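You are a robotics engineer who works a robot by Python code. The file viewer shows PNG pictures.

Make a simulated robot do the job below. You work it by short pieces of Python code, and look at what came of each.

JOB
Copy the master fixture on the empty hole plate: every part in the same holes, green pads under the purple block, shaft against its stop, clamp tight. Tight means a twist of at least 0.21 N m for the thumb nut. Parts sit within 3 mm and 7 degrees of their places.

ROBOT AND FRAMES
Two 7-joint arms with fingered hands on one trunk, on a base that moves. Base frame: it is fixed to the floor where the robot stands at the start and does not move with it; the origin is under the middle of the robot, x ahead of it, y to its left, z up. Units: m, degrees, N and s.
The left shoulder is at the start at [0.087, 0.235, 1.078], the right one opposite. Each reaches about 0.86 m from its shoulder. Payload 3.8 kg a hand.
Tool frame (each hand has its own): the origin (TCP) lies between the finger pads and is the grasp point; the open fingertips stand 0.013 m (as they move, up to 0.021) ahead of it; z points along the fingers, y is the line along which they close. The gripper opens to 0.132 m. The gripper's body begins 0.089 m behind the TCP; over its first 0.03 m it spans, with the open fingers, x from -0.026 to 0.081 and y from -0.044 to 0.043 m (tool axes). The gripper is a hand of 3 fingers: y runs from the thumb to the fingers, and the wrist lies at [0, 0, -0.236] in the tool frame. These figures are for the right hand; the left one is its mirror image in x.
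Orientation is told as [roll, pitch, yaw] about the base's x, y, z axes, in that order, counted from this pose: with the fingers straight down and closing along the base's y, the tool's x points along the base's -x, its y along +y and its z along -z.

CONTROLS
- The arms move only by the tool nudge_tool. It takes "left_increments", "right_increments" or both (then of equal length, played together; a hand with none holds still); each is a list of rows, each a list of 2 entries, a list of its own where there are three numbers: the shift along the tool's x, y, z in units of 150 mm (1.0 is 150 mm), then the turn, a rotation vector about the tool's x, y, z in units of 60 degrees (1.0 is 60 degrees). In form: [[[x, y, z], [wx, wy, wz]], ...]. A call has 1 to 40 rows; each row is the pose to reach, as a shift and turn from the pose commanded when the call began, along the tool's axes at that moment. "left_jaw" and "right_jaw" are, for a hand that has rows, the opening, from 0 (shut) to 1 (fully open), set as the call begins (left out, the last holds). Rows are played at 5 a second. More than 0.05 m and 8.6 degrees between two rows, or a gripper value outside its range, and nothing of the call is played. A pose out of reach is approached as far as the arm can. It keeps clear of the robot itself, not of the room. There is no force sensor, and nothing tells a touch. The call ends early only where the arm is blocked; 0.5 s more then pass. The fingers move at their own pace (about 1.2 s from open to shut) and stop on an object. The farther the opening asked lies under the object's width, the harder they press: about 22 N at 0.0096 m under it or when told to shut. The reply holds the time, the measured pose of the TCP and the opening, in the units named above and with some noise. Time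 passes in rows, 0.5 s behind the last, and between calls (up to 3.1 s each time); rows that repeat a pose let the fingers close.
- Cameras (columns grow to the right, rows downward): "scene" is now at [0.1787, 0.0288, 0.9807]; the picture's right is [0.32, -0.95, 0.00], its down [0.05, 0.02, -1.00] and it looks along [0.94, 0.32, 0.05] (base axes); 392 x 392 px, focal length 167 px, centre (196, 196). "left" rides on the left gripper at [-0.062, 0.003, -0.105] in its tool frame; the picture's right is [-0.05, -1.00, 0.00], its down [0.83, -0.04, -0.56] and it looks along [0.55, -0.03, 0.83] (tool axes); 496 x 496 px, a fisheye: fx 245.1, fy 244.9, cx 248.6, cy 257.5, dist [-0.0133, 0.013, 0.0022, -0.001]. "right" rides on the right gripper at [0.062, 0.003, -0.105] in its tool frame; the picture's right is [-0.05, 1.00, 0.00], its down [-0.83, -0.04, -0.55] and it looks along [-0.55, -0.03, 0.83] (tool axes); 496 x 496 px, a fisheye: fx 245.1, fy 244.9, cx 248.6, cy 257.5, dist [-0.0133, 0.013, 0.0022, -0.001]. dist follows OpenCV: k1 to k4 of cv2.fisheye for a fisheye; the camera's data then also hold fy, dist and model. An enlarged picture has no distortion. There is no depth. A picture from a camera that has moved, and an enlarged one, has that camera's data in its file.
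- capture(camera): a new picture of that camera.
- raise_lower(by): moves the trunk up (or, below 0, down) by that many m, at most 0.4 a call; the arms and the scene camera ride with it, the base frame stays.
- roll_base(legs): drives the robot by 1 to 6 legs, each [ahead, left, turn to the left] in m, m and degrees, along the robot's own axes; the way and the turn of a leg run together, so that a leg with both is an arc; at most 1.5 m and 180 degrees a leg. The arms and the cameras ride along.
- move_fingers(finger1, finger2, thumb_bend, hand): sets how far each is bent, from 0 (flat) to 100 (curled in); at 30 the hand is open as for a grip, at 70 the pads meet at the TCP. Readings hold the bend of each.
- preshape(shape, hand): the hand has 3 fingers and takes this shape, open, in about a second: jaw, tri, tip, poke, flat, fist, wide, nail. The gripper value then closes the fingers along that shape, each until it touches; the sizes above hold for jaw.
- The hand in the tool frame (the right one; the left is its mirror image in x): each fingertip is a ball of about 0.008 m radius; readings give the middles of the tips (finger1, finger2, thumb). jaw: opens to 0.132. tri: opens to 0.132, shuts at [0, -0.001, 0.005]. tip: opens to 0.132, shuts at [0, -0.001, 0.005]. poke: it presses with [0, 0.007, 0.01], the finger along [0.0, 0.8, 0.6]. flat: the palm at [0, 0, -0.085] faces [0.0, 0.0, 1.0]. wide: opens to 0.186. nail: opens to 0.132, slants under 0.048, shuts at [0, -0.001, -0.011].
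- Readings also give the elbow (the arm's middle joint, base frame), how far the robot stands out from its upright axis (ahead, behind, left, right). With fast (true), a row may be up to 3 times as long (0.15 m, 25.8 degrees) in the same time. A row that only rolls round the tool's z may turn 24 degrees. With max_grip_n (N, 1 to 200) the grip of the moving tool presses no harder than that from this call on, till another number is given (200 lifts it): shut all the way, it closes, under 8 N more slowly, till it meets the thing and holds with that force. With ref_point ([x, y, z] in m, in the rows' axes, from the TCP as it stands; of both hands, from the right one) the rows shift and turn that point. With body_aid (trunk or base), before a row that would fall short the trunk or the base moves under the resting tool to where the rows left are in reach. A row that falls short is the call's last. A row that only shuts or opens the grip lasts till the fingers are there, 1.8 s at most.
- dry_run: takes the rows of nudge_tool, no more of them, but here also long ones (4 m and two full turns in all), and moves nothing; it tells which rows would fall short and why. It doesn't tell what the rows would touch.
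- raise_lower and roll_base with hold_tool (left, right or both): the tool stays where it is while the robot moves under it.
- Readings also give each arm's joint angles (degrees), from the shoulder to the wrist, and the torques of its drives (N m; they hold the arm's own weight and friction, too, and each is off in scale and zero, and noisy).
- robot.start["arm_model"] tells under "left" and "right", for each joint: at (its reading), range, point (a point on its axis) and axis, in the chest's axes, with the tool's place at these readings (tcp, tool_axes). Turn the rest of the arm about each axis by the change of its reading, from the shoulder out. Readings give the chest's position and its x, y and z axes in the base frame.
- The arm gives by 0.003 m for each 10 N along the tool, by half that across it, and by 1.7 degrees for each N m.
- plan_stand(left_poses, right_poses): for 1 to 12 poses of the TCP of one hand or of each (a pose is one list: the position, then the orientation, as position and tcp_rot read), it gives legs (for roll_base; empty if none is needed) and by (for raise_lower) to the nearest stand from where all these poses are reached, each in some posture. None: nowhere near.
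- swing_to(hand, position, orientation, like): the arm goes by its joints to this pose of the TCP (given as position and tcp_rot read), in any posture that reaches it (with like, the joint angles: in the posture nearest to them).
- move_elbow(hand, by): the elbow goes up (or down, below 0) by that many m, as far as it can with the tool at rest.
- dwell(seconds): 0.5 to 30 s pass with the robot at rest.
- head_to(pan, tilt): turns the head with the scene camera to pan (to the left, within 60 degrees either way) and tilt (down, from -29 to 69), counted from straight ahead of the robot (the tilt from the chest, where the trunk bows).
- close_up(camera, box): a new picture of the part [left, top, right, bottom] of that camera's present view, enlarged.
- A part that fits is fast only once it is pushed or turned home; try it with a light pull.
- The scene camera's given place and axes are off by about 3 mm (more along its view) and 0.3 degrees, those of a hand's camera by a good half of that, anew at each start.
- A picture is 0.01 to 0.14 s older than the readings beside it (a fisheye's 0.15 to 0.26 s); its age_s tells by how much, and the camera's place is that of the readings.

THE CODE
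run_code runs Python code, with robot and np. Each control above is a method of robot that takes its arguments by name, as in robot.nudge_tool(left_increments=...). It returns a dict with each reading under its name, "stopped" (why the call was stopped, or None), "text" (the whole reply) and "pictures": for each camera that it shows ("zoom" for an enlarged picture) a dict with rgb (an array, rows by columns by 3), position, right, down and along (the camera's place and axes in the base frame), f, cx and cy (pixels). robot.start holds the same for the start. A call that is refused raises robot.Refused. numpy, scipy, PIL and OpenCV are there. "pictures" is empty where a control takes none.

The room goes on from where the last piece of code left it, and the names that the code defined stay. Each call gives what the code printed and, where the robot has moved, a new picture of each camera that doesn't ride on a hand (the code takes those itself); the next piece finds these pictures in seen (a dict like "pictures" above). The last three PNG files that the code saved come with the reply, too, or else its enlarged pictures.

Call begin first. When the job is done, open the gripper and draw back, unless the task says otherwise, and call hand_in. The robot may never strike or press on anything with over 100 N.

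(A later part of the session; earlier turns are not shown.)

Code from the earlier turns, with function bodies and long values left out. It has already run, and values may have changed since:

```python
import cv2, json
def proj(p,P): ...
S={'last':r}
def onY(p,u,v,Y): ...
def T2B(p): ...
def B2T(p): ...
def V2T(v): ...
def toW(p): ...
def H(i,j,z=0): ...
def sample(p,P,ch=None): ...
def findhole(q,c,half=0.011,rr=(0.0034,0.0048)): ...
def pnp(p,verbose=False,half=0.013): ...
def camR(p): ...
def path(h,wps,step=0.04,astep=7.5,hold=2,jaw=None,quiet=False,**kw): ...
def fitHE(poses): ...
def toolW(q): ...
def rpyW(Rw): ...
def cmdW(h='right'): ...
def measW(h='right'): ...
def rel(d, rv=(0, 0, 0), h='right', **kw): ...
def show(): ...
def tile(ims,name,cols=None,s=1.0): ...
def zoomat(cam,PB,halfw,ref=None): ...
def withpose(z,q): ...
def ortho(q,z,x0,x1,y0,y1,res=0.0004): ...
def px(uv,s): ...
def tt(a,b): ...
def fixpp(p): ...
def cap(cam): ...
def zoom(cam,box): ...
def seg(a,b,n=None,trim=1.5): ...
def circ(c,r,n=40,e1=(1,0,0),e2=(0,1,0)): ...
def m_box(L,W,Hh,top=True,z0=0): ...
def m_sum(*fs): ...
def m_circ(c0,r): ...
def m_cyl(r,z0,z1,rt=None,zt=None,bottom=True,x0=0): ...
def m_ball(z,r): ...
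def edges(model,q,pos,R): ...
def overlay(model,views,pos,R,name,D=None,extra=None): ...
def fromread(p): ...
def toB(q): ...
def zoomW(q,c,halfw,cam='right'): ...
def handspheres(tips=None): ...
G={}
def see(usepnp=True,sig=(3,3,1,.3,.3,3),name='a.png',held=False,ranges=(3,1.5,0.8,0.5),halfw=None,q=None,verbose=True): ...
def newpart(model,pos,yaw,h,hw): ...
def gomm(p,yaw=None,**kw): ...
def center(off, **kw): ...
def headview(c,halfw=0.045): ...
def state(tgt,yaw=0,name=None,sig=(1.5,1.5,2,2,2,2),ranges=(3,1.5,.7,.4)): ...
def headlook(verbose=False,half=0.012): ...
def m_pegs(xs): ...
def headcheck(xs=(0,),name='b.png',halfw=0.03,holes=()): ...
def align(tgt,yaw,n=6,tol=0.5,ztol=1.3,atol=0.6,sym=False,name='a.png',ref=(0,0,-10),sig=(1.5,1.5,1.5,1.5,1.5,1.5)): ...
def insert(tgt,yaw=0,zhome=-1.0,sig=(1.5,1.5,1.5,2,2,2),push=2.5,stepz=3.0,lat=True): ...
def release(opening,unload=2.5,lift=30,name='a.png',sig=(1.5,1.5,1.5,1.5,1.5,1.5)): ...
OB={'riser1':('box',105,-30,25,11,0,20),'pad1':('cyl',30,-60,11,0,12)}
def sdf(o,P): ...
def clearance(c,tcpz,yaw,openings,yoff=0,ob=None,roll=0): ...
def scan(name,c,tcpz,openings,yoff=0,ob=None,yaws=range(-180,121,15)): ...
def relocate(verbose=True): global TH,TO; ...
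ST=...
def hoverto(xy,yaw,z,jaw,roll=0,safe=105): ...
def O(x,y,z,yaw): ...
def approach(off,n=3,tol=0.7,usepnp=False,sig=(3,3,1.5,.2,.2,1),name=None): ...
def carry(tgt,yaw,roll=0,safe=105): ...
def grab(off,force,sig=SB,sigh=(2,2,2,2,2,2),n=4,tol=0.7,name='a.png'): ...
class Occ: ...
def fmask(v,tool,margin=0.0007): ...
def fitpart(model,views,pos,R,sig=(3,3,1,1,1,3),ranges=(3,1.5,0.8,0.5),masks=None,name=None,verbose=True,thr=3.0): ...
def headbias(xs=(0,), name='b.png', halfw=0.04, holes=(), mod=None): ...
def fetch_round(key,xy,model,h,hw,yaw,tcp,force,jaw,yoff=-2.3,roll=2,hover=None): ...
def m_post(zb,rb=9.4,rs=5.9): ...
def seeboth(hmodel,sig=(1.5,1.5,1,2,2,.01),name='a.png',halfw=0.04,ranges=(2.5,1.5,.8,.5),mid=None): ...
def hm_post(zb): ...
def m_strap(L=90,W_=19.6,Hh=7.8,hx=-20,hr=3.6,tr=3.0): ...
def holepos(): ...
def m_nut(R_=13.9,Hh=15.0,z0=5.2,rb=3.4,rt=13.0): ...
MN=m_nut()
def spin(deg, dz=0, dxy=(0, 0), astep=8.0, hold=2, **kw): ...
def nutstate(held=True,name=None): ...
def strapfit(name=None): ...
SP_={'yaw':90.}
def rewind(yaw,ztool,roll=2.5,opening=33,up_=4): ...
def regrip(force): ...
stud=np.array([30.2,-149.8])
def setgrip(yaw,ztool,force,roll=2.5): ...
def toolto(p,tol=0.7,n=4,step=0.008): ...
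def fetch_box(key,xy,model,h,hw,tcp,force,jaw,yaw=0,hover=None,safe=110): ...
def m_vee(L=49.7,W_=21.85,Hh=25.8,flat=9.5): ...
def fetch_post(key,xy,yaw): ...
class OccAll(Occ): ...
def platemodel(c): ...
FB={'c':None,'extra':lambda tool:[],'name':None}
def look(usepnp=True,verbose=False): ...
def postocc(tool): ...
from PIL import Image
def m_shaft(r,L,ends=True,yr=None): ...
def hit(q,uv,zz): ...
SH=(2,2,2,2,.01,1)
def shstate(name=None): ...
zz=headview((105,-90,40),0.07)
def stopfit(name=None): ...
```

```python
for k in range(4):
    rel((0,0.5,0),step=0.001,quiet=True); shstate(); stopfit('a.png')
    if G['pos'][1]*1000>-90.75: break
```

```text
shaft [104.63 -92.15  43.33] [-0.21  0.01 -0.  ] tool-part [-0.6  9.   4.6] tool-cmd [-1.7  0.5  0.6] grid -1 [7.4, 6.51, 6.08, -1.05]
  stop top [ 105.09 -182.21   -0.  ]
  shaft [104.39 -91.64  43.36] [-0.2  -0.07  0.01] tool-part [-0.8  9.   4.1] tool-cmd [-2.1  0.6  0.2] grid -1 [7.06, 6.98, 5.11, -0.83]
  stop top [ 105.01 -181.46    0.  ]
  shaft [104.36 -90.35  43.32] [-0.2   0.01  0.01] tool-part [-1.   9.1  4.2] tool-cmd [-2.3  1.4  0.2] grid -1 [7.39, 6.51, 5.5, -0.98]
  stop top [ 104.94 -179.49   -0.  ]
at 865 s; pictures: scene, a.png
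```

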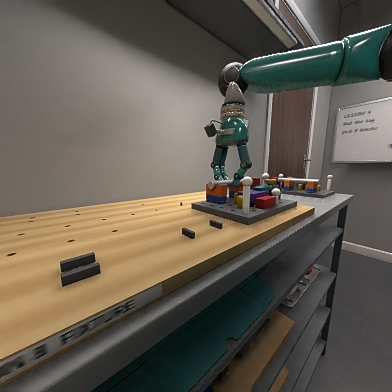

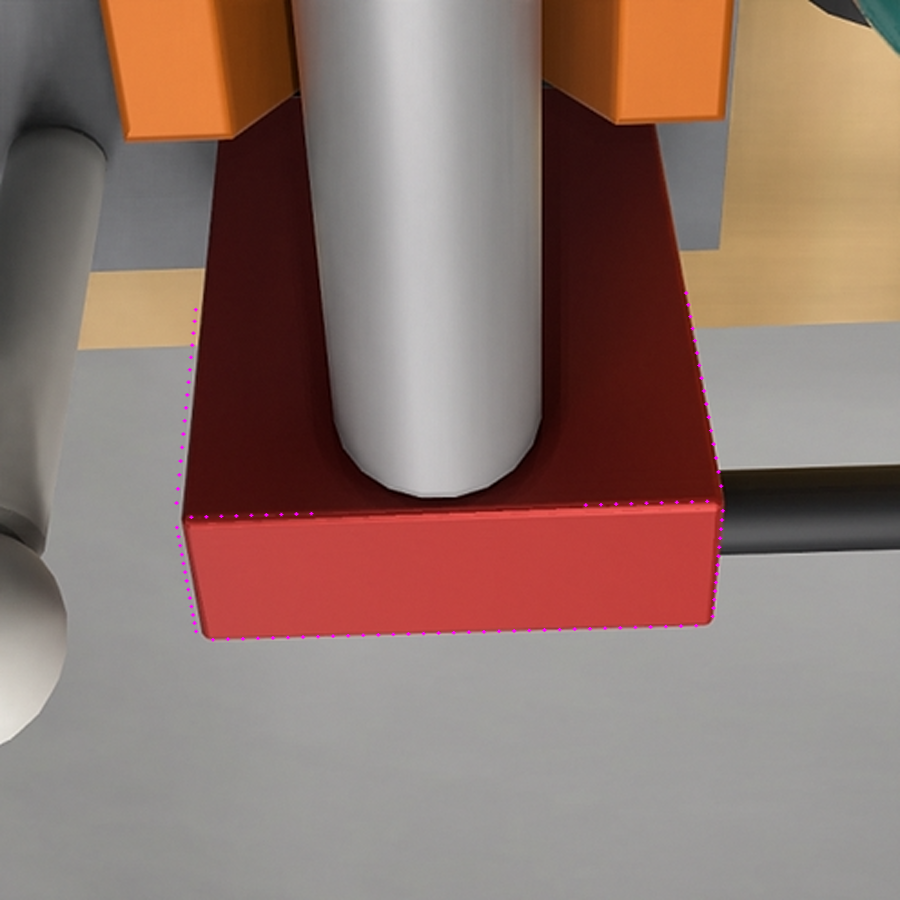

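```python
rel((0,0,0),jaw=36/132,hold=6,quiet=True)
see(True,sig=SH,name=None); stopfit()
rel((0,0,40),step=0.008,quiet=True)
see(True,sig=SH,name='b.png'); stopfit('a.png')
OB['shaft']=('box',105,-90,10,80,34,54); ST.pop('shaft',None)
```

```text
part [104.42 -90.14  43.4 ] rpy [-0.13  0.01  0.03] n 151 in 0.96 med 0.04
  tool [103.3 -81.1  47.4] [ -0.     0.06 -89.87] grid n -1  tool-part mm [-1.1  9.1  4. ]
  stop top [ 104.92 -179.33   -0.  ]
  part [104.35 -90.11  43.22] rpy [-0.19  0.01  0.01] n 151 in 0.97 med 0.05
  tool [103.6 -80.5  86.4] [  0.01   0.09 -89.87] grid n -1  tool-part mm [-0.7  9.6 43.1]
  stop top [ 104.97 -179.5    -0.  ]
at 869 s; pictures: scene, b.png, a.png
```

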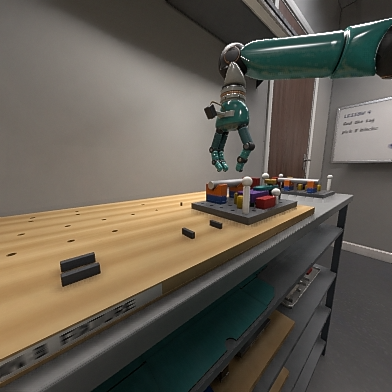

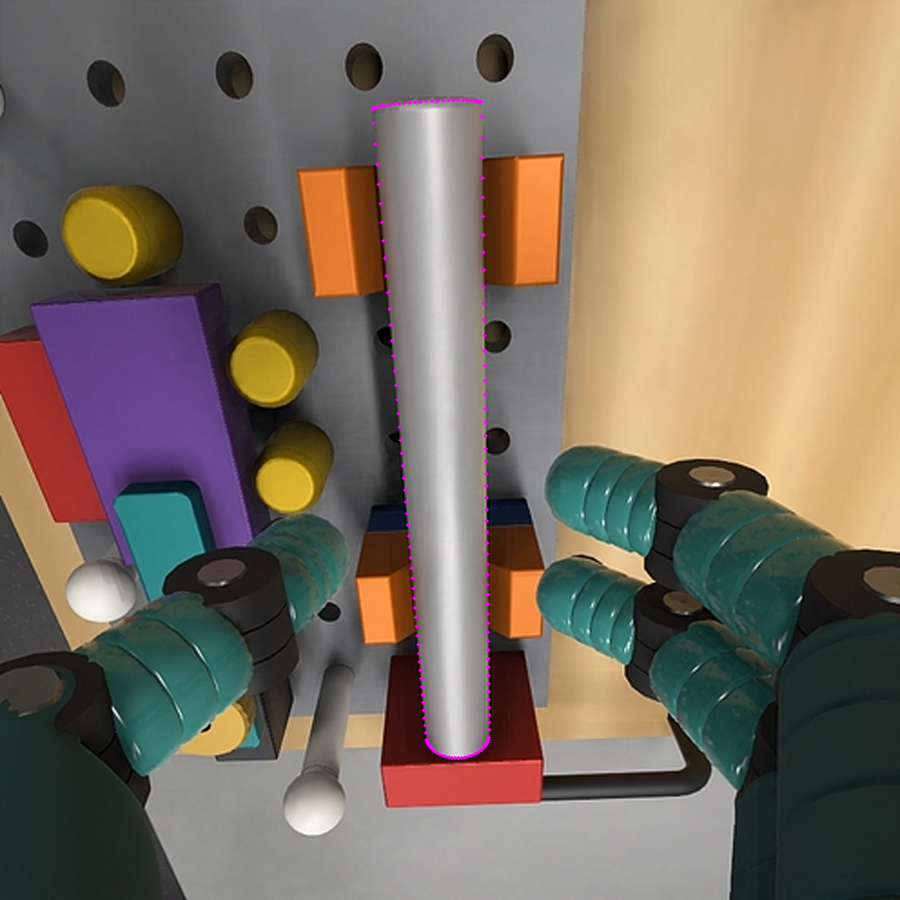

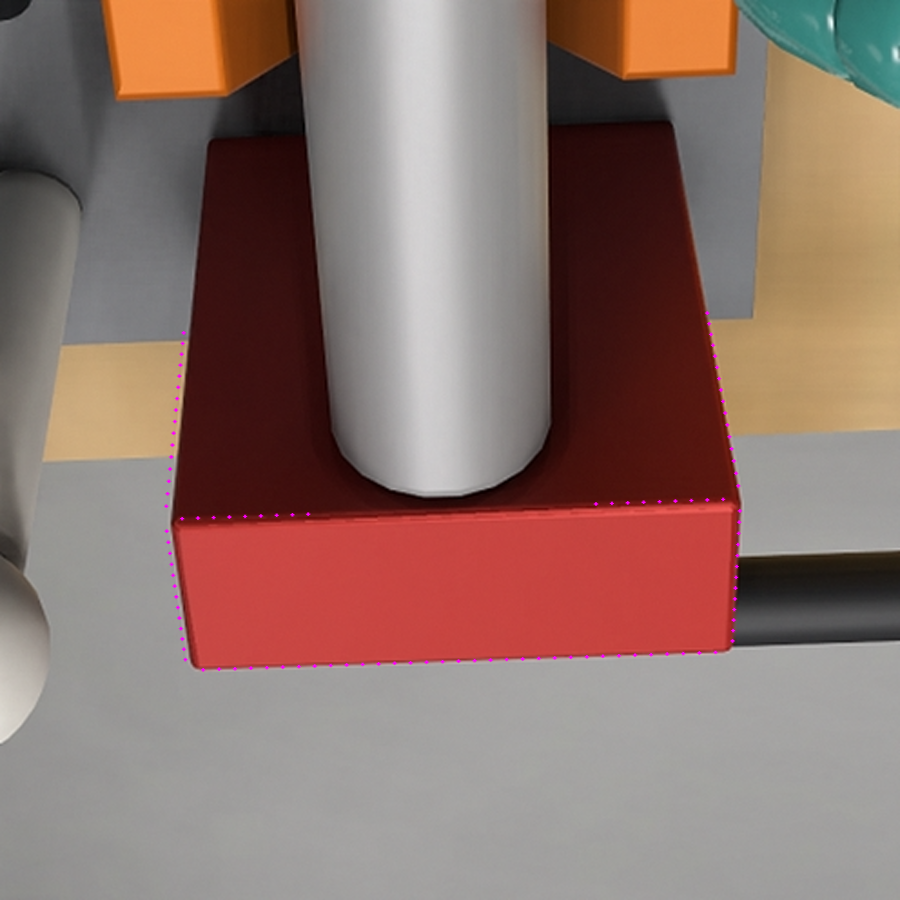

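```python
ob={k:v for k,v in OB.items() if k not in('nut','strap','black')}
for y in range(20,-100,-10): print(y,clearance((30.2,-149.8),55.5+2,y,[24],ob=ob),clearance((30.2,-149.8),55.5+2,y,[36],ob=ob))
print(stud,SP_)
```

```text
20 (1.3, 'post62b') (-0.1, 'post62b')
10 (6.5, 'post62b') (5.9, 'post62b')
0 (11.6, 'post62b') (11.8, 'post62b')
-10 (16.3, 'short') (16.1, 'purple')
-20 (18.7, 'short') (15.6, 'purple')
-30 (18.6, 'purple') (15.6, 'purple')
-40 (18.8, 'purple') (15.8, 'v2')
-50 (17.8, 'post62b') (14.8, 'v2')
-60 (13.9, 'post62b') (16.0, 'v2')
-70 (9.5, 'post62b') (11.2, 'post62b')
-80 (4.8, 'post62b') (5.9, 'post62b')
-90 (0.0, 'post62b') (0.2, 'post62b')
[  30.2 -149.8] {'yaw': np.float64(91.08721945636844)}
at 869 s; pictures: none, as the robot has not moved
```

```python
hoverto((30.2,-151),4,80,38,safe=120)
FB['c']=np.array([.06,-.14,0]); FB['name']='b.png'
newpart(MN,[30.2,-149.8,40.5],0,16,28)
nutstate(held=False,name='a.png'); strapfit('c.png'); FB['name']=None
```

```text
right W [  31.1 -151.9   81.4] err [ 0.9 -0.9  1.4] deg [-0.1 -0.1  0.2] open 0.0351
  nut [-0.1  -0.05  0.35] tool-nut [ 0.6 -1.3 40.1] tool-cmd [ 0.5 -0.2  0.4] yaw 4.3 lag 0.31 q7 -77.2 tq7 0.0 open 0.0351 grid -1
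  strap [  29.8 -130.3   32.3] yaw 90.3
at 873 s; pictures: scene, b.png, a.png, c.png
```

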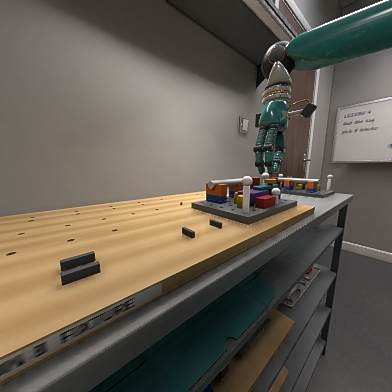

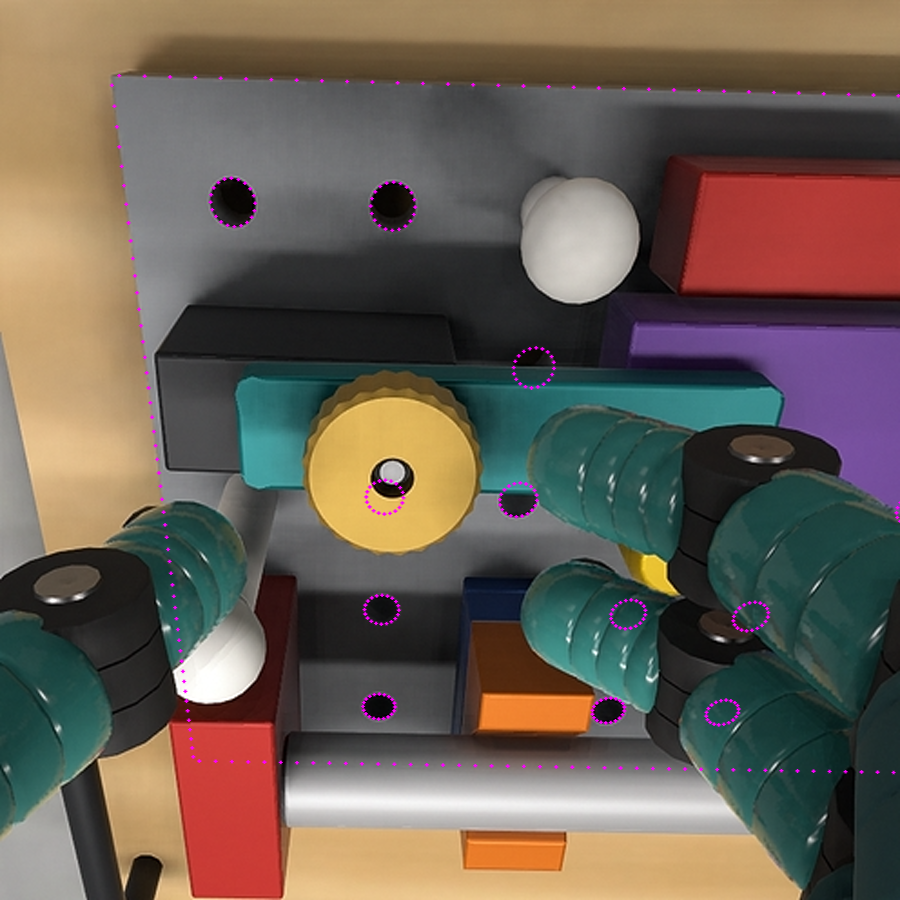

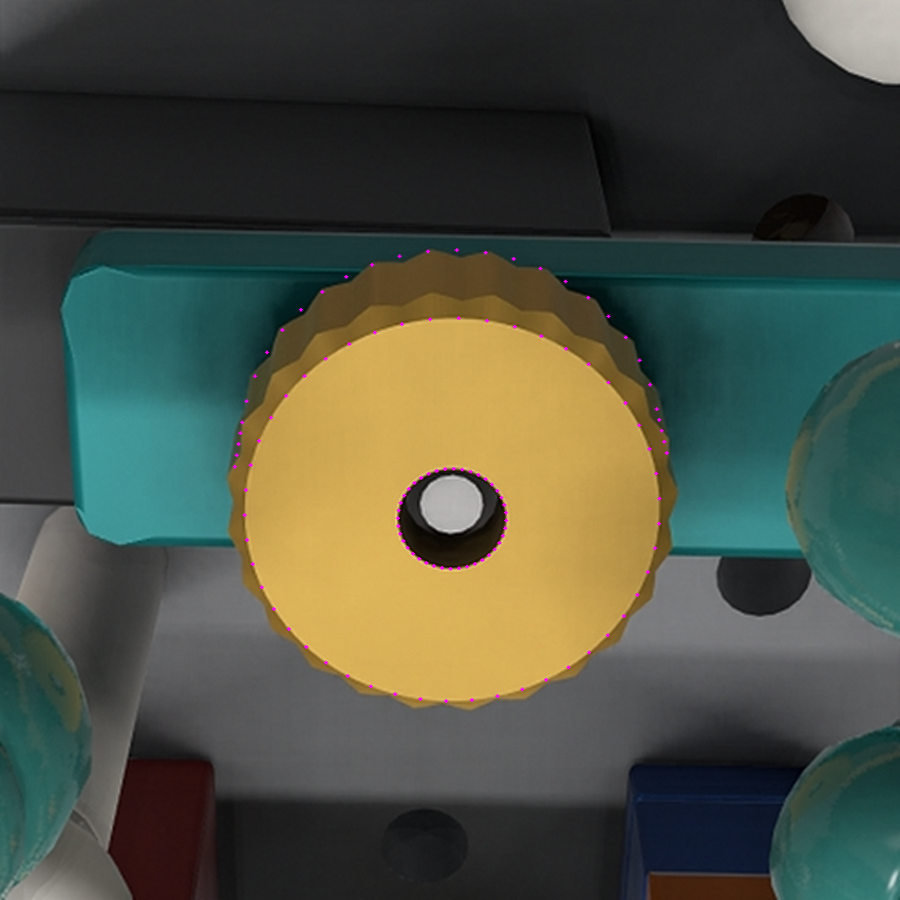

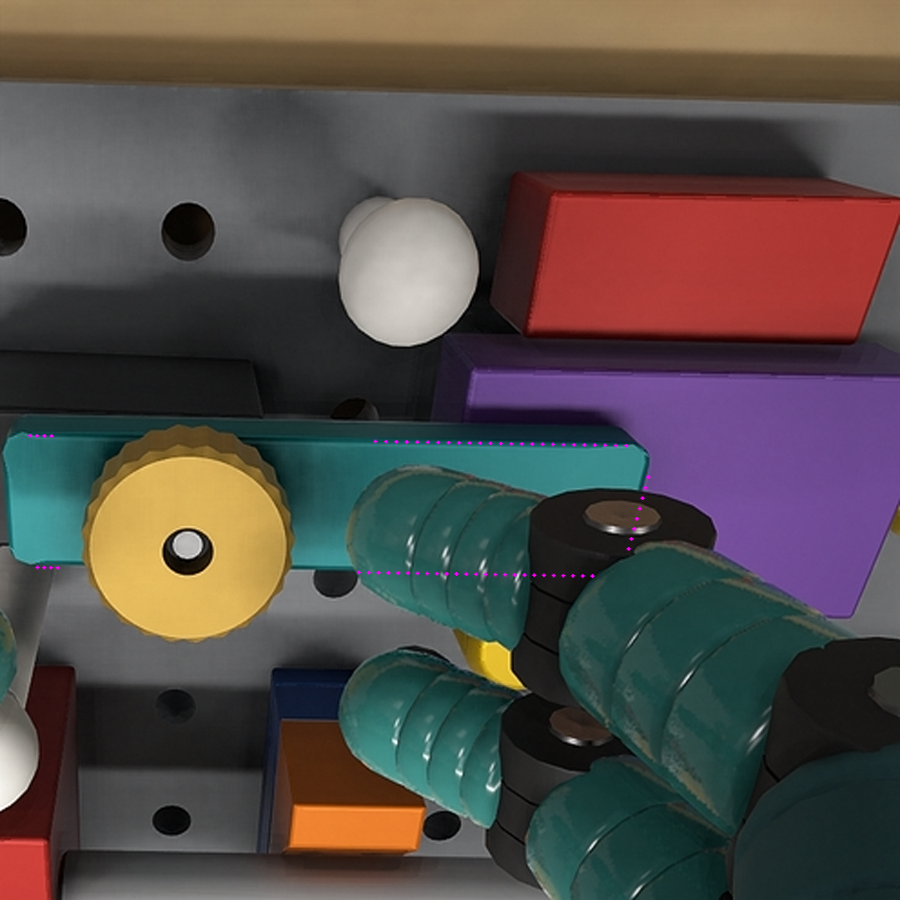

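```python
rel((0,0,-16),step=0.008,quiet=True); nutstate(held=False)
setgrip(4,55.0,14); print(S['last']['right_fingertips'])
def nutphase():
    z=G['z']; im=cv2.GaussianBlur(z['rgb'].astype(np.float32).sum(2),(0,0),0.8)
    a=np.radians(np.arange(0,360,0.5)); out=[]
    for r,zz in[(13.0,14.7),(13.4,14.4)]:
        P=G['pos']+np.c_[r*np.cos(a),r*np.sin(a),np.full_like(a,zz)]/1000
        uv=proj(z,P); v=cv2.remap(im,uv[:,0].astype(np.float32)[None],uv[:,1].astype(np.float32)[None],cv2.INTER_LINEAR)[0]
        out.append(v)
    v=np.mean(out,0); v=v-np.convolve(np.r_[v[-30:],v,v[:30]],np.ones(31)/31,'same')[30:-30]
    F=np.array([(v*np.exp(-1j*n*a)).mean() for n in range(12,40)])
    return np.abs(F).round(1),F
print(nutphase()[0])
for k in range(4):
    spin(-8); nutstate(name='a.png')
strapfit()
```

```text
nut [-0.07 -0.02  0.41] tool-nut [-0.5 -0.6 23.9] tool-cmd [-0.6  0.6  0.3] yaw 4.3 lag 0.30 q7 -76.8 tq7 -0.03 open 0.0351 grid -1
  nut [-0.03 -0.05  0.33] tool-nut [-0.3 -2.8 14.6] tool-cmd [-0.2 -0.9 -0.3] yaw 4.3 lag 0.30 q7 -77.3 tq7 -0.02 open 0.0351 grid -1
  nut [-0.04 -0.02  0.41] tool-nut [-1.1 -2.4 14.6] tool-cmd [-0.9 -0.9 -0.2] yaw 4.3 lag 0.28 q7 -77.1 tq7 -0.02 open 0.0351 grid -1
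  nut [ 0.07 -0.2   0.31] tool-nut [-1.3 -2.2 13.7] tool-cmd [-0.9 -0.9 -1.3] yaw 4.3 lag 0.27 q7 -77.1 tq7 0.03 open 0.0194 grid -1
[[0.012, 0.0181, 0.0048], [-0.0118, 0.0187, 0.005], [0.0003, -0.0186, 0.0037]]
[1.5 2.5 1.3 0.9 1.7 2.  0.9 1.3 1.7 0.6 1.1 3.2 4.5 2.3 1.5 1.9 1.7 0.3 0.6 1.4 0.1 1.  0.5 0.9 0.5 0.6 0.6 0.4]
  nut [-0.24  0.07  0.43] tool-nut [-1.7 -1.8 13.5] tool-cmd [-1.4 -0.4 -1.3] yaw -3.7 lag 0.25 q7 -68.9 tq7 0.02 open 0.0195 grid -1
  nut [ 0.49 -0.11  0.16] tool-nut [-2.  -1.6 13.9] tool-cmd [-0.7 -0.7 -1.2] yaw -11.5 lag 0.49 q7 -60.9 tq7 0.0 open 0.0195 grid -1
  nut [0.11 0.91 1.56] tool-nut [-2.1 -1.3 13.9] tool-cmd [-1.   0.4  0.2] yaw -19.9 lag 0.07 q7 -52.9 tq7 0.03 open 0.0195 grid 8
  nut [-0.44  0.79  1.59] tool-nut [-2.3 -1.1 13.7] tool-cmd [-1.6  0.1 -0. ] yaw -27.6 lag 0.43 q7 -44.9 tq7 0.03 open 0.0195 grid -1
  strap [  30.2 -130.2   32.3] yaw 91.3
at 882 s; pictures: scene, a.png
```

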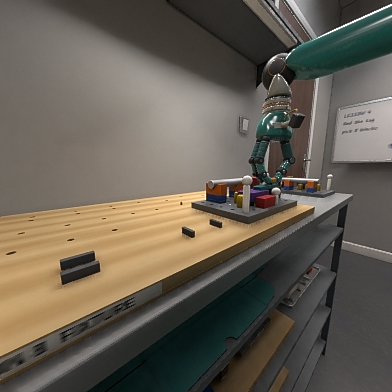

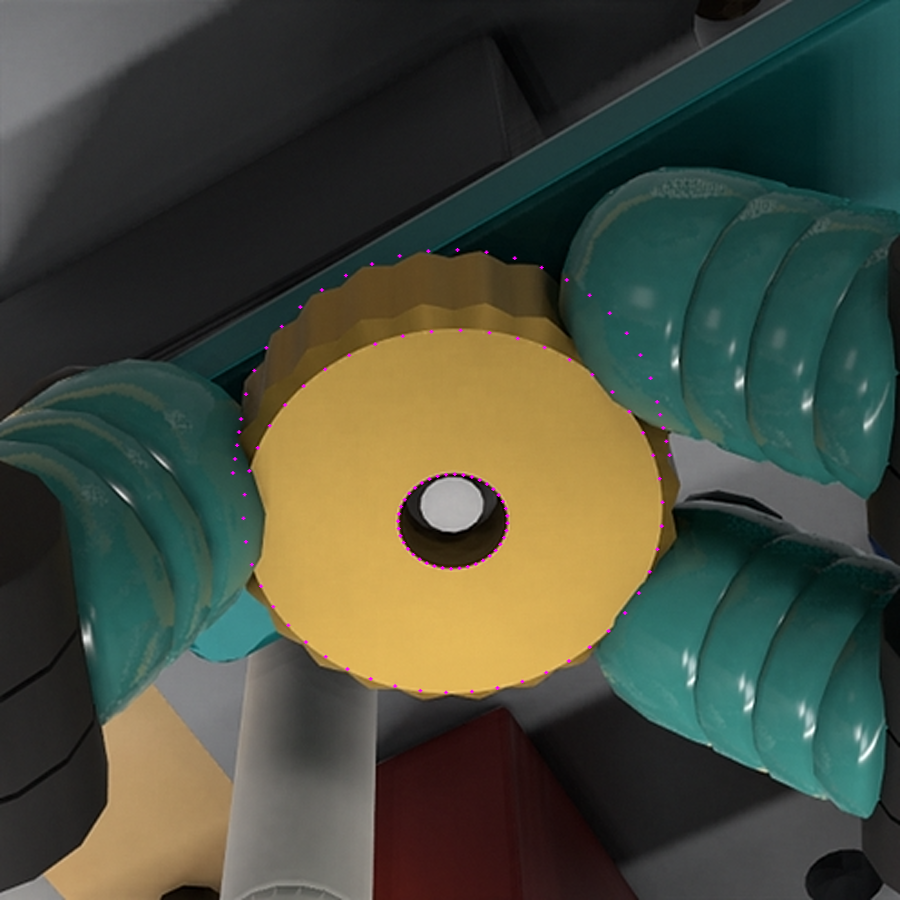

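```python
def gapview(name='b.png',c=(30,-150,38),hw=0.022):
    zz=headview(c,hw); Image.fromarray(zz['rgb']).resize((900,900)).save(name)
rel((0.3,-0.3,-1.5),quiet=True); nutstate(name='a.png')
for k in range(4):
    spin(-8,dz=-0.1); nutstate(name='a.png')
    if abs(S['last']['right_joint torques'][6])>0.2: break
strapfit(); gapview()
```

```text
nut [0.5  0.94 0.83] tool-nut [-2.4 -1.1 13.8] tool-cmd [-1.   0.6  0.9] yaw -27.9 lag 0.08 q7 -44.9 tq7 0.1 open 0.0195 grid -1
  nut [-0.33  0.4   0.36] tool-nut [-2.5 -0.7 13.6] tool-cmd [-1.8  0.1  0.3] yaw -35.9 lag 0.05 q7 -36.9 tq7 0.01 open 0.0195 grid 8
  nut [0.13 0.22 0.26] tool-nut [-2.6 -0.3 13.6] tool-cmd [-1.4 -0.   0.3] yaw -43.4 lag 0.56 q7 -29.1 tq7 0.0 open 0.0195 grid 9
  nut [ 0.32 -0.07  0.09] tool-nut [-2.7  0.1 13.8] tool-cmd [-1.2 -0.3  0.4] yaw -51.9 lag 0.14 q7 -21.2 tq7 0.02 open 0.0195 grid 10
  nut [0.41 0.14 0.17] tool-nut [-2.7  0.6 13.3] tool-cmd [-1.2  0.1  0.1] yaw -60.0 lag 0.05 q7 -12.6 tq7 0.02 open 0.0195 grid 9
  strap [  29.8 -130.4   32.3] yaw 91.1
at 886 s; pictures: scene, a.png, b.png
```

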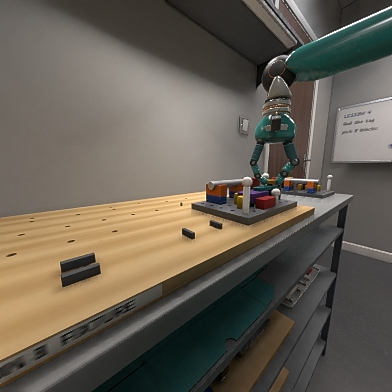

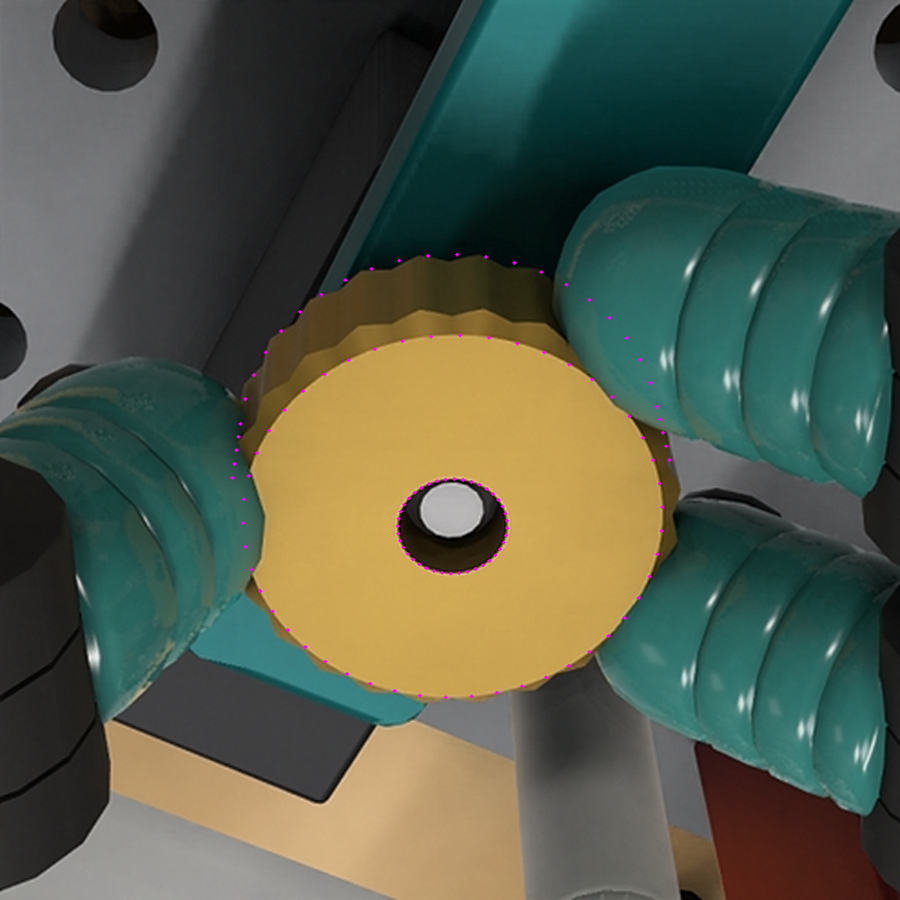

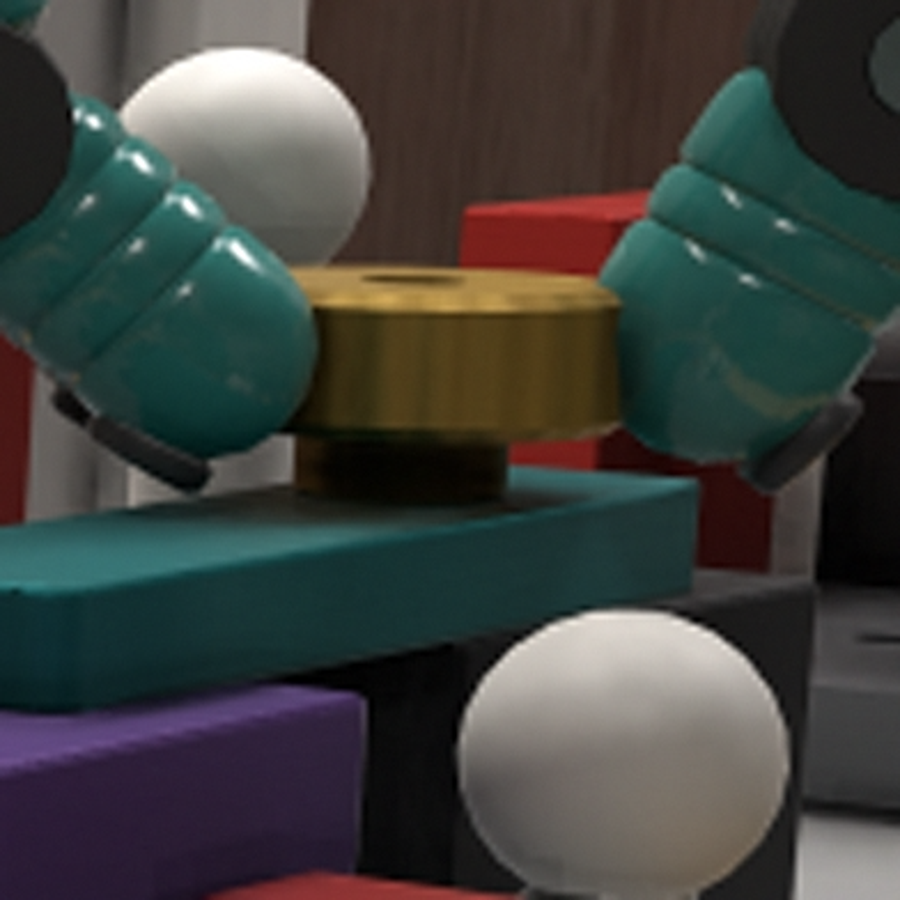

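```python
def yawcmd(): return rpyW(cmdW()[1])[2]
def back(yaw=4,force=14,z=55.0):
    rel((0,0,0),jaw=37/132,hold=5,quiet=True)
    rel((0,0,2),quiet=True,hold=1)
    nutstate(held=False)
    spin(yaw-yawcmd(),astep=8); nutstate(held=False)
    setgrip(yaw,z,force)
    rel((0,0,-1.0),quiet=True); nutstate()
def stroke(stepdeg=8,lim=0.15,end=-66):
    while yawcmd()-stepdeg>end:
        spin(-stepdeg,dz=-0.05); nutstate(name='a.png')
        if abs(S['last']['right_joint torques'][6])>lim: break
back(); stroke(); strapfit(); gapview()
```

```text
nut [0.29 0.16 0.58] tool-nut [-2.7  0.7 12.7] tool-cmd [-1.3  0.2 -2.1] yaw -59.9 lag 0.06 q7 -12.6 tq7 -0.01 open 0.0364 grid 8
  nut [ 0.19 -0.16  0.14] tool-nut [-1.9 -2.4 14.4] tool-cmd [-1.5 -0.4 -0.8] yaw 4.0 lag 0.03 q7 -77.0 tq7 0.01 open 0.0364 grid -1
  nut [ 0.27 -0.14  0.08] tool-nut [-1.3 -1.6 14.5] tool-cmd [-1.5  0.1 -1. ] yaw 4.0 lag 0.02 q7 -76.8 tq7 -0.04 open 0.0364 grid -1
  nut [ 0.33 -0.13  0.1 ] tool-nut [-1.4 -1.8 14.3] tool-cmd [-1.6 -0.1 -1.2] yaw 4.0 lag -0.03 q7 -76.8 tq7 0.03 open 0.0202 grid -1
  nut [ 0.37 -0.13  0.02] tool-nut [-1.4 -1.8 14.4] tool-cmd [-1.6 -0.1 -0.2] yaw 4.0 lag -0.03 q7 -76.8 tq7 0.01 open 0.0202 grid -1
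  nut [ 0.36 -0.01  0.03] tool-nut [-1.6 -1.6 14.4] tool-cmd [-1.6  0.1 -0.1] yaw -3.5 lag 0.50 q7 -69.2 tq7 -0.02 open 0.0202 grid -1
  nut [ 0.46 -0.09 -0.05] tool-nut [-1.9 -1.4 14.3] tool-cmd [-1.6 -0.1 -0.3] yaw -11.7 lag 0.31 q7 -61.1 tq7 0.02 open 0.0202 grid -1
  nut [0.39 0.07 0.02] tool-nut [-2.1 -1.1 14.2] tool-cmd [-1.6  0.1 -0.2] yaw -19.6 lag 0.42 q7 -53.1 tq7 -0.01 open 0.0202 grid 8
  nut [ 0.43 -0.35 -0.25] tool-nut [-2.2 -0.8 14.3] tool-cmd [-1.6 -0.4 -0.3] yaw -27.6 lag 0.43 q7 -45.1 tq7 0.06 open 0.0202 grid -1
  nut [ 0.46 -0.53 -0.27] tool-nut [-2.3 -0.5 14.3] tool-cmd [-1.6 -0.6 -0.3] yaw -35.3 lag 0.68 q7 -37.0 tq7 0.06 open 0.0202 grid 8
  nut [ 0.41 -0.38 -0.13] tool-nut [-2.4 -0.1 14.2] tool-cmd [-1.6 -0.4 -0.2] yaw -43.3 lag 0.71 q7 -29.1 tq7 0.06 open 0.0202 grid 8
  nut [ 0.54 -0.1  -0.19] tool-nut [-2.3  0.7 14.2] tool-cmd [-1.4  0.4 -0.2] yaw -51.8 lag 0.16 q7 -21.0 tq7 0.06 open 0.02 grid 10
  nut [ 1.5  -0.3  -0.17] tool-nut [-2.1  1.1 14.3] tool-cmd [-0.4  0.3 -0.1] yaw -59.4 lag 0.64 q7 -12.9 tq7 0.1 open 0.0205 grid 9
  strap [  30.2 -130.4   32.3] yaw 90.8
at 901 s; pictures: scene, a.png, b.png
```

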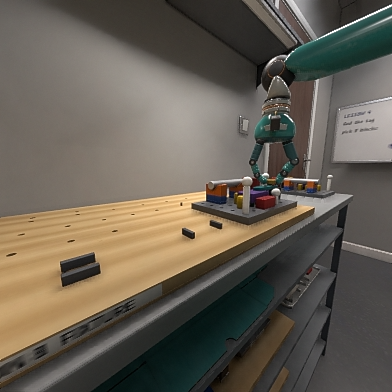

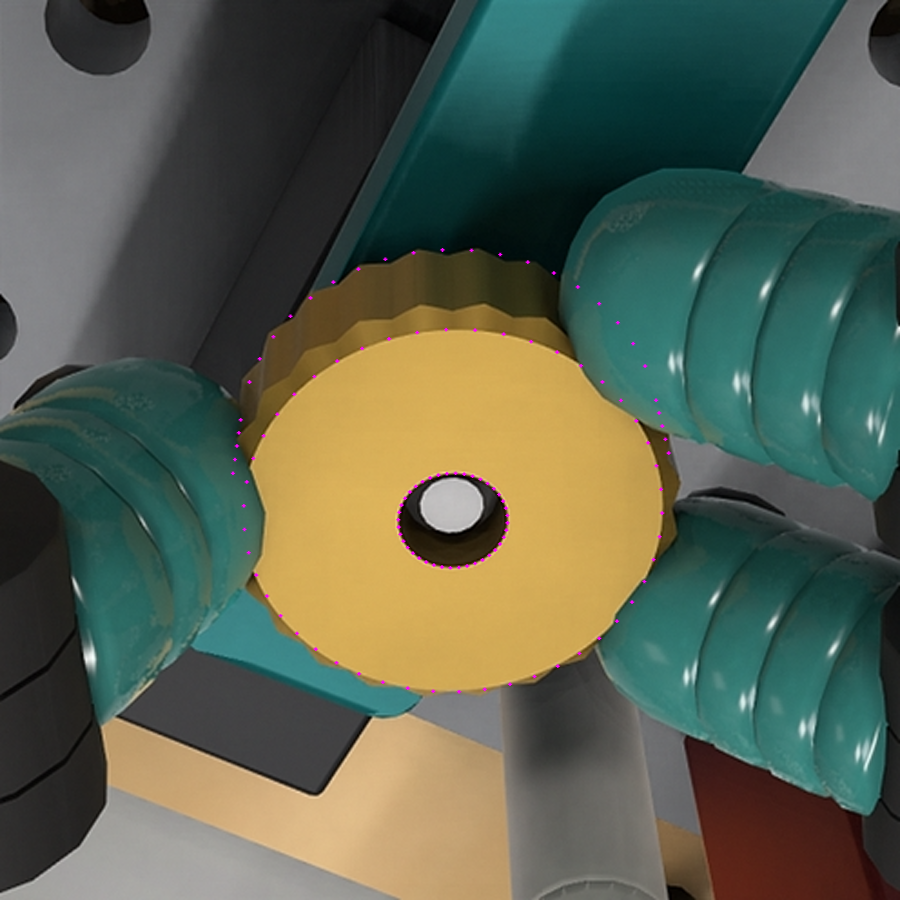

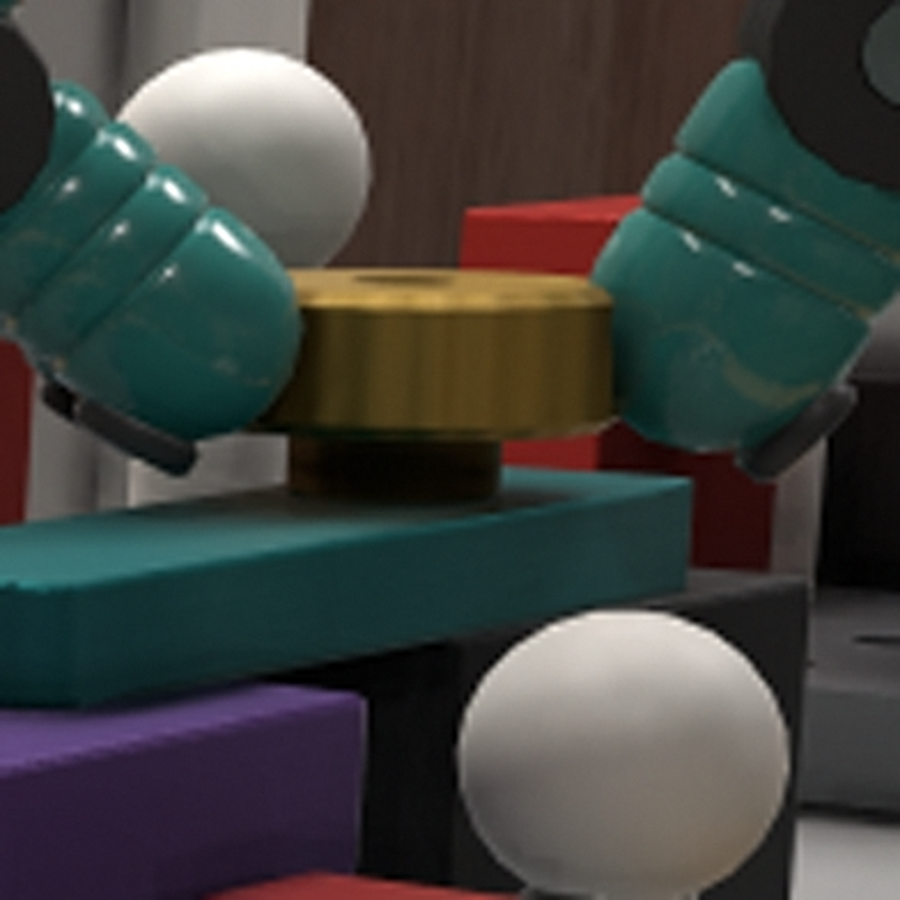

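```python
def tqavg(n=8):
    v=[];ql=[]
    for k in range(n):
        r=robot.dwell(seconds=0.5); v.append(r['right_joint torques'][6]); ql.append(r['right_joint angles'][6])
    return np.mean(v),np.std(v)/np.sqrt(n),np.mean(ql)
def knurl():
    z=G['z']; im=cv2.GaussianBlur(z['rgb'].astype(np.float32).sum(2),(0,0),0.8)
    yaw=rpyW(G['tool'][1])[2]; b=np.arange(-30,30,0.25); a=np.radians(180+yaw+b); out=[]
    for r,zz in[(13.8,13.6),(13.8,13.9)]:
        P=G['pos']+np.c_[r*np.cos(a),r*np.sin(a),np.full_like(a,zz)]/1000
        uv=proj(z,P); out.append(cv2.remap(im,uv[:,0].astype(np.float32)[None],uv[:,1].astype(np.float32)[None],cv2.INTER_LINEAR)[0])
    v=np.mean(out,0); v=v-np.polyval(np.polyfit(b,v,2),b); F=(v*np.exp(-1j*24*np.radians(b))).mean()
    return -np.degrees(np.angle(F))/24,abs(F)
def tstep(deg,dz=-0.03,n=8):
    if deg: spin(-deg,dz=dz)
    t=tqavg(n); nutstate(name='a.png'); k=knurl()
    print('     torque %.3f +- %.3f q7 %.1f  knurl in hand %.1f (amp %.1f)'%(*t,*k)); return t[0]
print('before release',tqavg(),knurl())
back(force=16,z=54.3)
tstep(0)
for k in range(6):
    if tstep(6)>0.2: break
strapfit(); gapview()
```

```text
before release (np.float64(0.0475), np.float64(0.010269797953221865), np.float64(-12.9)) (np.float64(4.970716734168244), np.float64(27.790697005516975))
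  nut [ 0.25 -0.1   0.06] tool-nut [-1.   1.  15.1] tool-cmd [-0.5  0.4 -1. ] yaw -59.9 lag 0.07 q7 -12.9 tq7 0.02 open 0.0353 grid 8
  nut [ 0.07 -0.1  -0.07] tool-nut [-2.3 -0.2 15.7] tool-cmd [-1.6  0.7 -0.5] yaw 4.0 lag -0.04 q7 -76.9 tq7 0.09 open 0.0353 grid -1
  nut [ 0.04 -0.14 -0.06] tool-nut [-1.4 -2.1 14.6] tool-cmd [-1.9 -0.  -0.8] yaw 4.0 lag -0.05 q7 -77.1 tq7 0.06 open 0.0353 grid -1
  nut [ 0.09 -0.16 -0.19] tool-nut [-0.7 -1.2 15.8] tool-cmd [-1.5  0.7  0.3] yaw 3.9 lag -0.07 q7 -76.9 tq7 -0.04 open 0.0353 grid -1
  nut [ 0.15 -0.15 -0.16] tool-nut [-1.4 -2.  14.7] tool-cmd [-2.1  0.2  0.1] yaw 3.9 lag -0.07 q7 -77.1 tq7 0.07 open 0.0353 grid -1
  nut [ 0.13 -0.14 -0.11] tool-nut [-1.5 -2.1 13.7] tool-cmd [-2.6  0.1 -0.7] yaw 3.9 lag -0.08 q7 -77.1 tq7 0.03 open 0.0353 grid -1
  nut [ 0.37 -0.55 -0.2 ] tool-nut [-1.7 -1.7 13.5] tool-cmd [-2.6  0.1 -1.1] yaw 3.9 lag -0.11 q7 -77.1 tq7 -0.03 open 0.0182 grid -1
  nut [ 0.42 -0.56 -0.3 ] tool-nut [-1.8 -1.7 13.6] tool-cmd [-2.6  0.1 -0.1] yaw 3.9 lag -0.11 q7 -77.1 tq7 0.04 open 0.0182 grid -1
  nut [ 0.41 -0.55 -0.25] tool-nut [-1.8 -1.7 13.5] tool-cmd [-2.6  0.1 -0.1] yaw 3.9 lag -0.11 q7 -77.1 tq7 0.04 open 0.0182 grid -1
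     torque 0.013 +- 0.009 q7 -77.1  knurl in hand 1.9 (amp 17.1)
  nut [ 0.46 -0.52 -0.17] tool-nut [-1.9 -1.5 13.2] tool-cmd [-2.5  0.1 -0.3] yaw -1.6 lag 0.37 q7 -71.6 tq7 -0.01 open 0.0182 grid -1
     torque 0.065 +- 0.008 q7 -71.6  knurl in hand 4.1 (amp 18.1)
  nut [ 0.48 -0.49 -0.16] tool-nut [-2.1 -1.2 13. ] tool-cmd [-2.5  0.3 -0.4] yaw -7.8 lag 0.18 q7 -65.1 tq7 0.05 open 0.0185 grid -1
     torque 0.057 +- 0.014 q7 -65.1  knurl in hand 4.4 (amp 23.4)
  nut [ 0.4  -0.5  -0.01] tool-nut [-2.1 -1.1 12.9] tool-cmd [-2.6  0.1 -0.3] yaw -13.6 lag 0.38 q7 -59.4 tq7 0.02 open 0.0185 grid -1
     torque 0.086 +- 0.009 q7 -59.5  knurl in hand 4.9 (amp 21.1)
  nut [ 0.59 -0.59 -0.38] tool-nut [-2.4 -0.9 13.1] tool-cmd [-2.6 -0.  -0.5] yaw -19.6 lag 0.37 q7 -53.2 tq7 0.03 open 0.0186 grid -1
     torque 0.075 +- 0.012 q7 -53.3  knurl in hand 5.3 (amp 19.2)
  nut [ 0.36 -0.24  0.16] tool-nut [-2.5 -0.6 12.9] tool-cmd [-2.8  0.3 -0.1] yaw -25.7 lag 0.25 q7 -47.3 tq7 0.1 open 0.0186 grid 8
     torque 0.104 +- 0.013 q7 -47.2  knurl in hand 5.5 (amp 16.4)
  nut [ 1.17 -0.49 -0.2 ] tool-nut [-2.6 -0.3 13.1] tool-cmd [-2.1  0.1 -0.2] yaw -31.5 lag 0.47 q7 -41.3 tq7 0.05 open 0.0186 grid 8
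     torque 0.080 +- 0.010 q7 -41.4  knurl in hand 5.8 (amp 18.8)
  strap [  30.1 -130.7   32.3] yaw 90.5
at 949 s; pictures: scene, a.png, b.png
```

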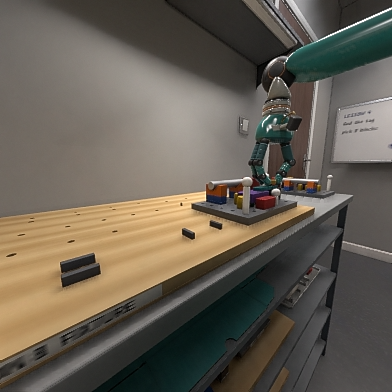

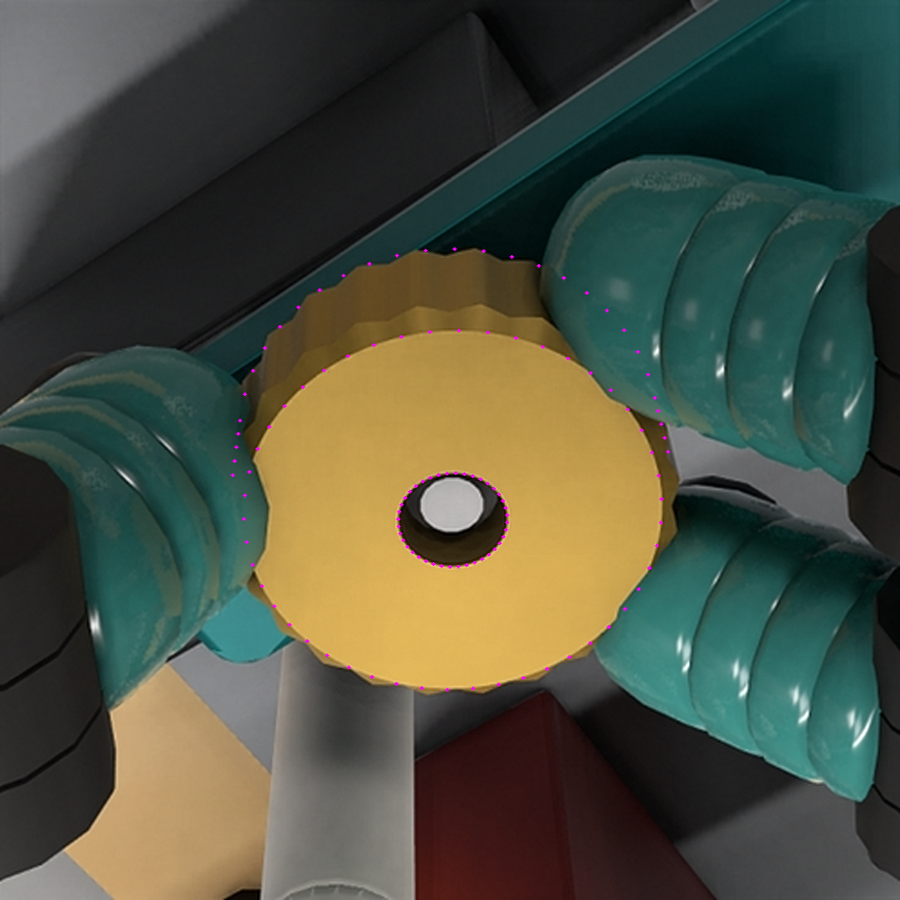

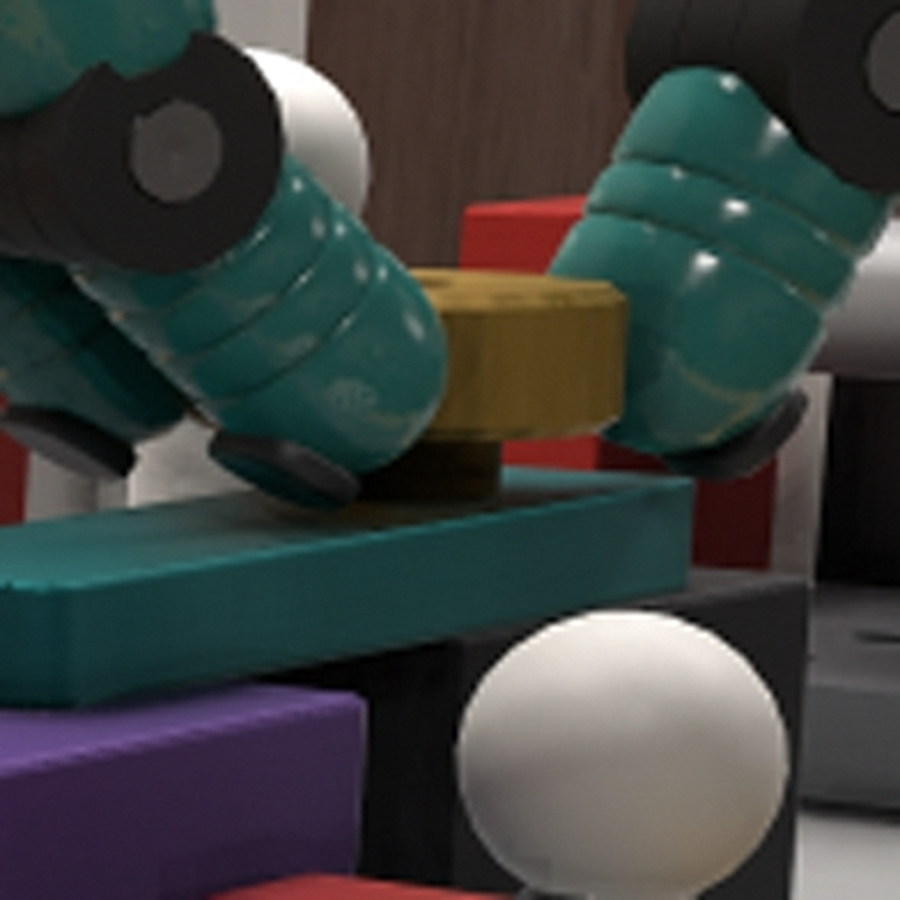

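```python
for k in range(4):
    if tstep(8,dz=0,n=6)>0.25: break
strapfit()
back(force=16,z=55.0)
tstep(0)
for k in range(4):
    if tstep(8,dz=0,n=6)>0.25: break
strapfit(); gapview()
```

```text
nut [ 1.1  -0.5  -0.17] tool-nut [-2.8 -0.2 13.1] tool-cmd [-2.3 -0.1 -0.2] yaw -39.4 lag 0.59 q7 -33.5 tq7 -0.01 open 0.0186 grid 8
     torque 0.088 +- 0.013 q7 -33.6  knurl in hand 6.5 (amp 21.4)
  nut [ 0.79 -0.54 -0.1 ] tool-nut [-2.8  0.2 13.1] tool-cmd [-2.6 -0.1 -0.1] yaw -47.6 lag 0.43 q7 -25.3 tq7 0.02 open 0.0186 grid 9
     torque 0.110 +- 0.013 q7 -25.4  knurl in hand 6.9 (amp 27.2)
  nut [ 1.6  -0.58  0.08] tool-nut [-2.9  0.9 13.3] tool-cmd [-2.   0.1  0.2] yaw -55.6 lag 0.41 q7 -17.1 tq7 0.14 open 0.0186 grid 9
     torque 0.115 +- 0.012 q7 -17.2  knurl in hand -7.2 (amp 32.4)
  nut [ 2.17 -0.71 -0.01] tool-nut [-2.7  1.5 13.4] tool-cmd [-1.4  0.2  0.2] yaw -63.6 lag 0.41 q7 -9.2 tq7 0.23 open 0.0184 grid 9
     torque 0.180 +- 0.014 q7 -9.2  knurl in hand -5.7 (amp 36.7)
  strap [  30.2 -130.6   32.3] yaw 89.5
  nut [ 0.18 -0.45  0.28] tool-nut [-0.4  1.4 14. ] tool-cmd [-1.   0.3 -0.8] yaw -63.8 lag 0.21 q7 -9.1 tq7 0.04 open 0.0355 grid 8
  nut [-0.08 -0.54  0.15] tool-nut [-1.3 -0.5 15.3] tool-cmd [-1.2 -0.4  0.3] yaw 3.7 lag -0.26 q7 -76.9 tq7 0.02 open 0.0355 grid -1
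  nut [-0.09 -0.55  0.14] tool-nut [-1.  -2.  14.3] tool-cmd [-1.2 -1.1 -0.5] yaw 3.9 lag -0.13 q7 -77.1 tq7 0.03 open 0.0355 grid -1
  nut [ 0.14 -0.71  0.08] tool-nut [-1.2 -1.6 14.2] tool-cmd [-1.2 -0.9 -0.7] yaw 3.8 lag -0.19 q7 -77.0 tq7 -0.04 open 0.0187 grid -1
  nut [ 0.18 -0.73  0.03] tool-nut [-1.2 -1.6 14.3] tool-cmd [-1.2 -0.9  0.3] yaw 3.8 lag -0.19 q7 -77.0 tq7 0.01 open 0.0187 grid -1
  nut [ 0.07 -0.66  0.  ] tool-nut [-1.2 -1.8 14.3] tool-cmd [-1.2 -0.9  0.4] yaw 3.8 lag -0.19 q7 -77.0 tq7 0.01 open 0.0187 grid -1
     torque 0.009 +- 0.014 q7 -77.0  knurl in hand 3.6 (amp 15.2)
  nut [-0.01 -0.58  0.04] tool-nut [-2.  -1.3 14. ] tool-cmd [-1.9 -0.6  0.1] yaw -3.7 lag 0.27 q7 -69.5 tq7 0.03 open 0.0178 grid -1
     torque 0.115 +- 0.006 q7 -69.5  knurl in hand -5.5 (amp 24.2)
  nut [ 0.05 -0.76 -0.05] tool-nut [-2.5 -1.  13.8] tool-cmd [-2.1 -0.7 -0.2] yaw -11.5 lag 0.48 q7 -61.6 tq7 0.08 open 0.0178 grid -1
     torque 0.170 +- 0.015 q7 -61.7  knurl in hand -2.4 (amp 27.6)
  nut [ 0.09 -0.56  0.16] tool-nut [-2.7 -0.7 13.8] tool-cmd [-2.3 -0.6  0. ] yaw -19.6 lag 0.42 q7 -53.4 tq7 0.19 open 0.0177 grid -1
     torque 0.168 +- 0.014 q7 -53.5  knurl in hand -1.0 (amp 21.4)
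  nut [ 0.16 -0.6  -0.02] tool-nut [-3.  -0.3 14. ] tool-cmd [-2.4 -0.6  0.1] yaw -27.7 lag 0.29 q7 -45.2 tq7 0.16 open 0.0178 grid -1
     torque 0.217 +- 0.015 q7 -45.3  knurl in hand 0.9 (amp 19.3)
  strap [  30.3 -130.4   32.3] yaw 90.4
at 992 s; pictures: scene, a.png, b.png
```

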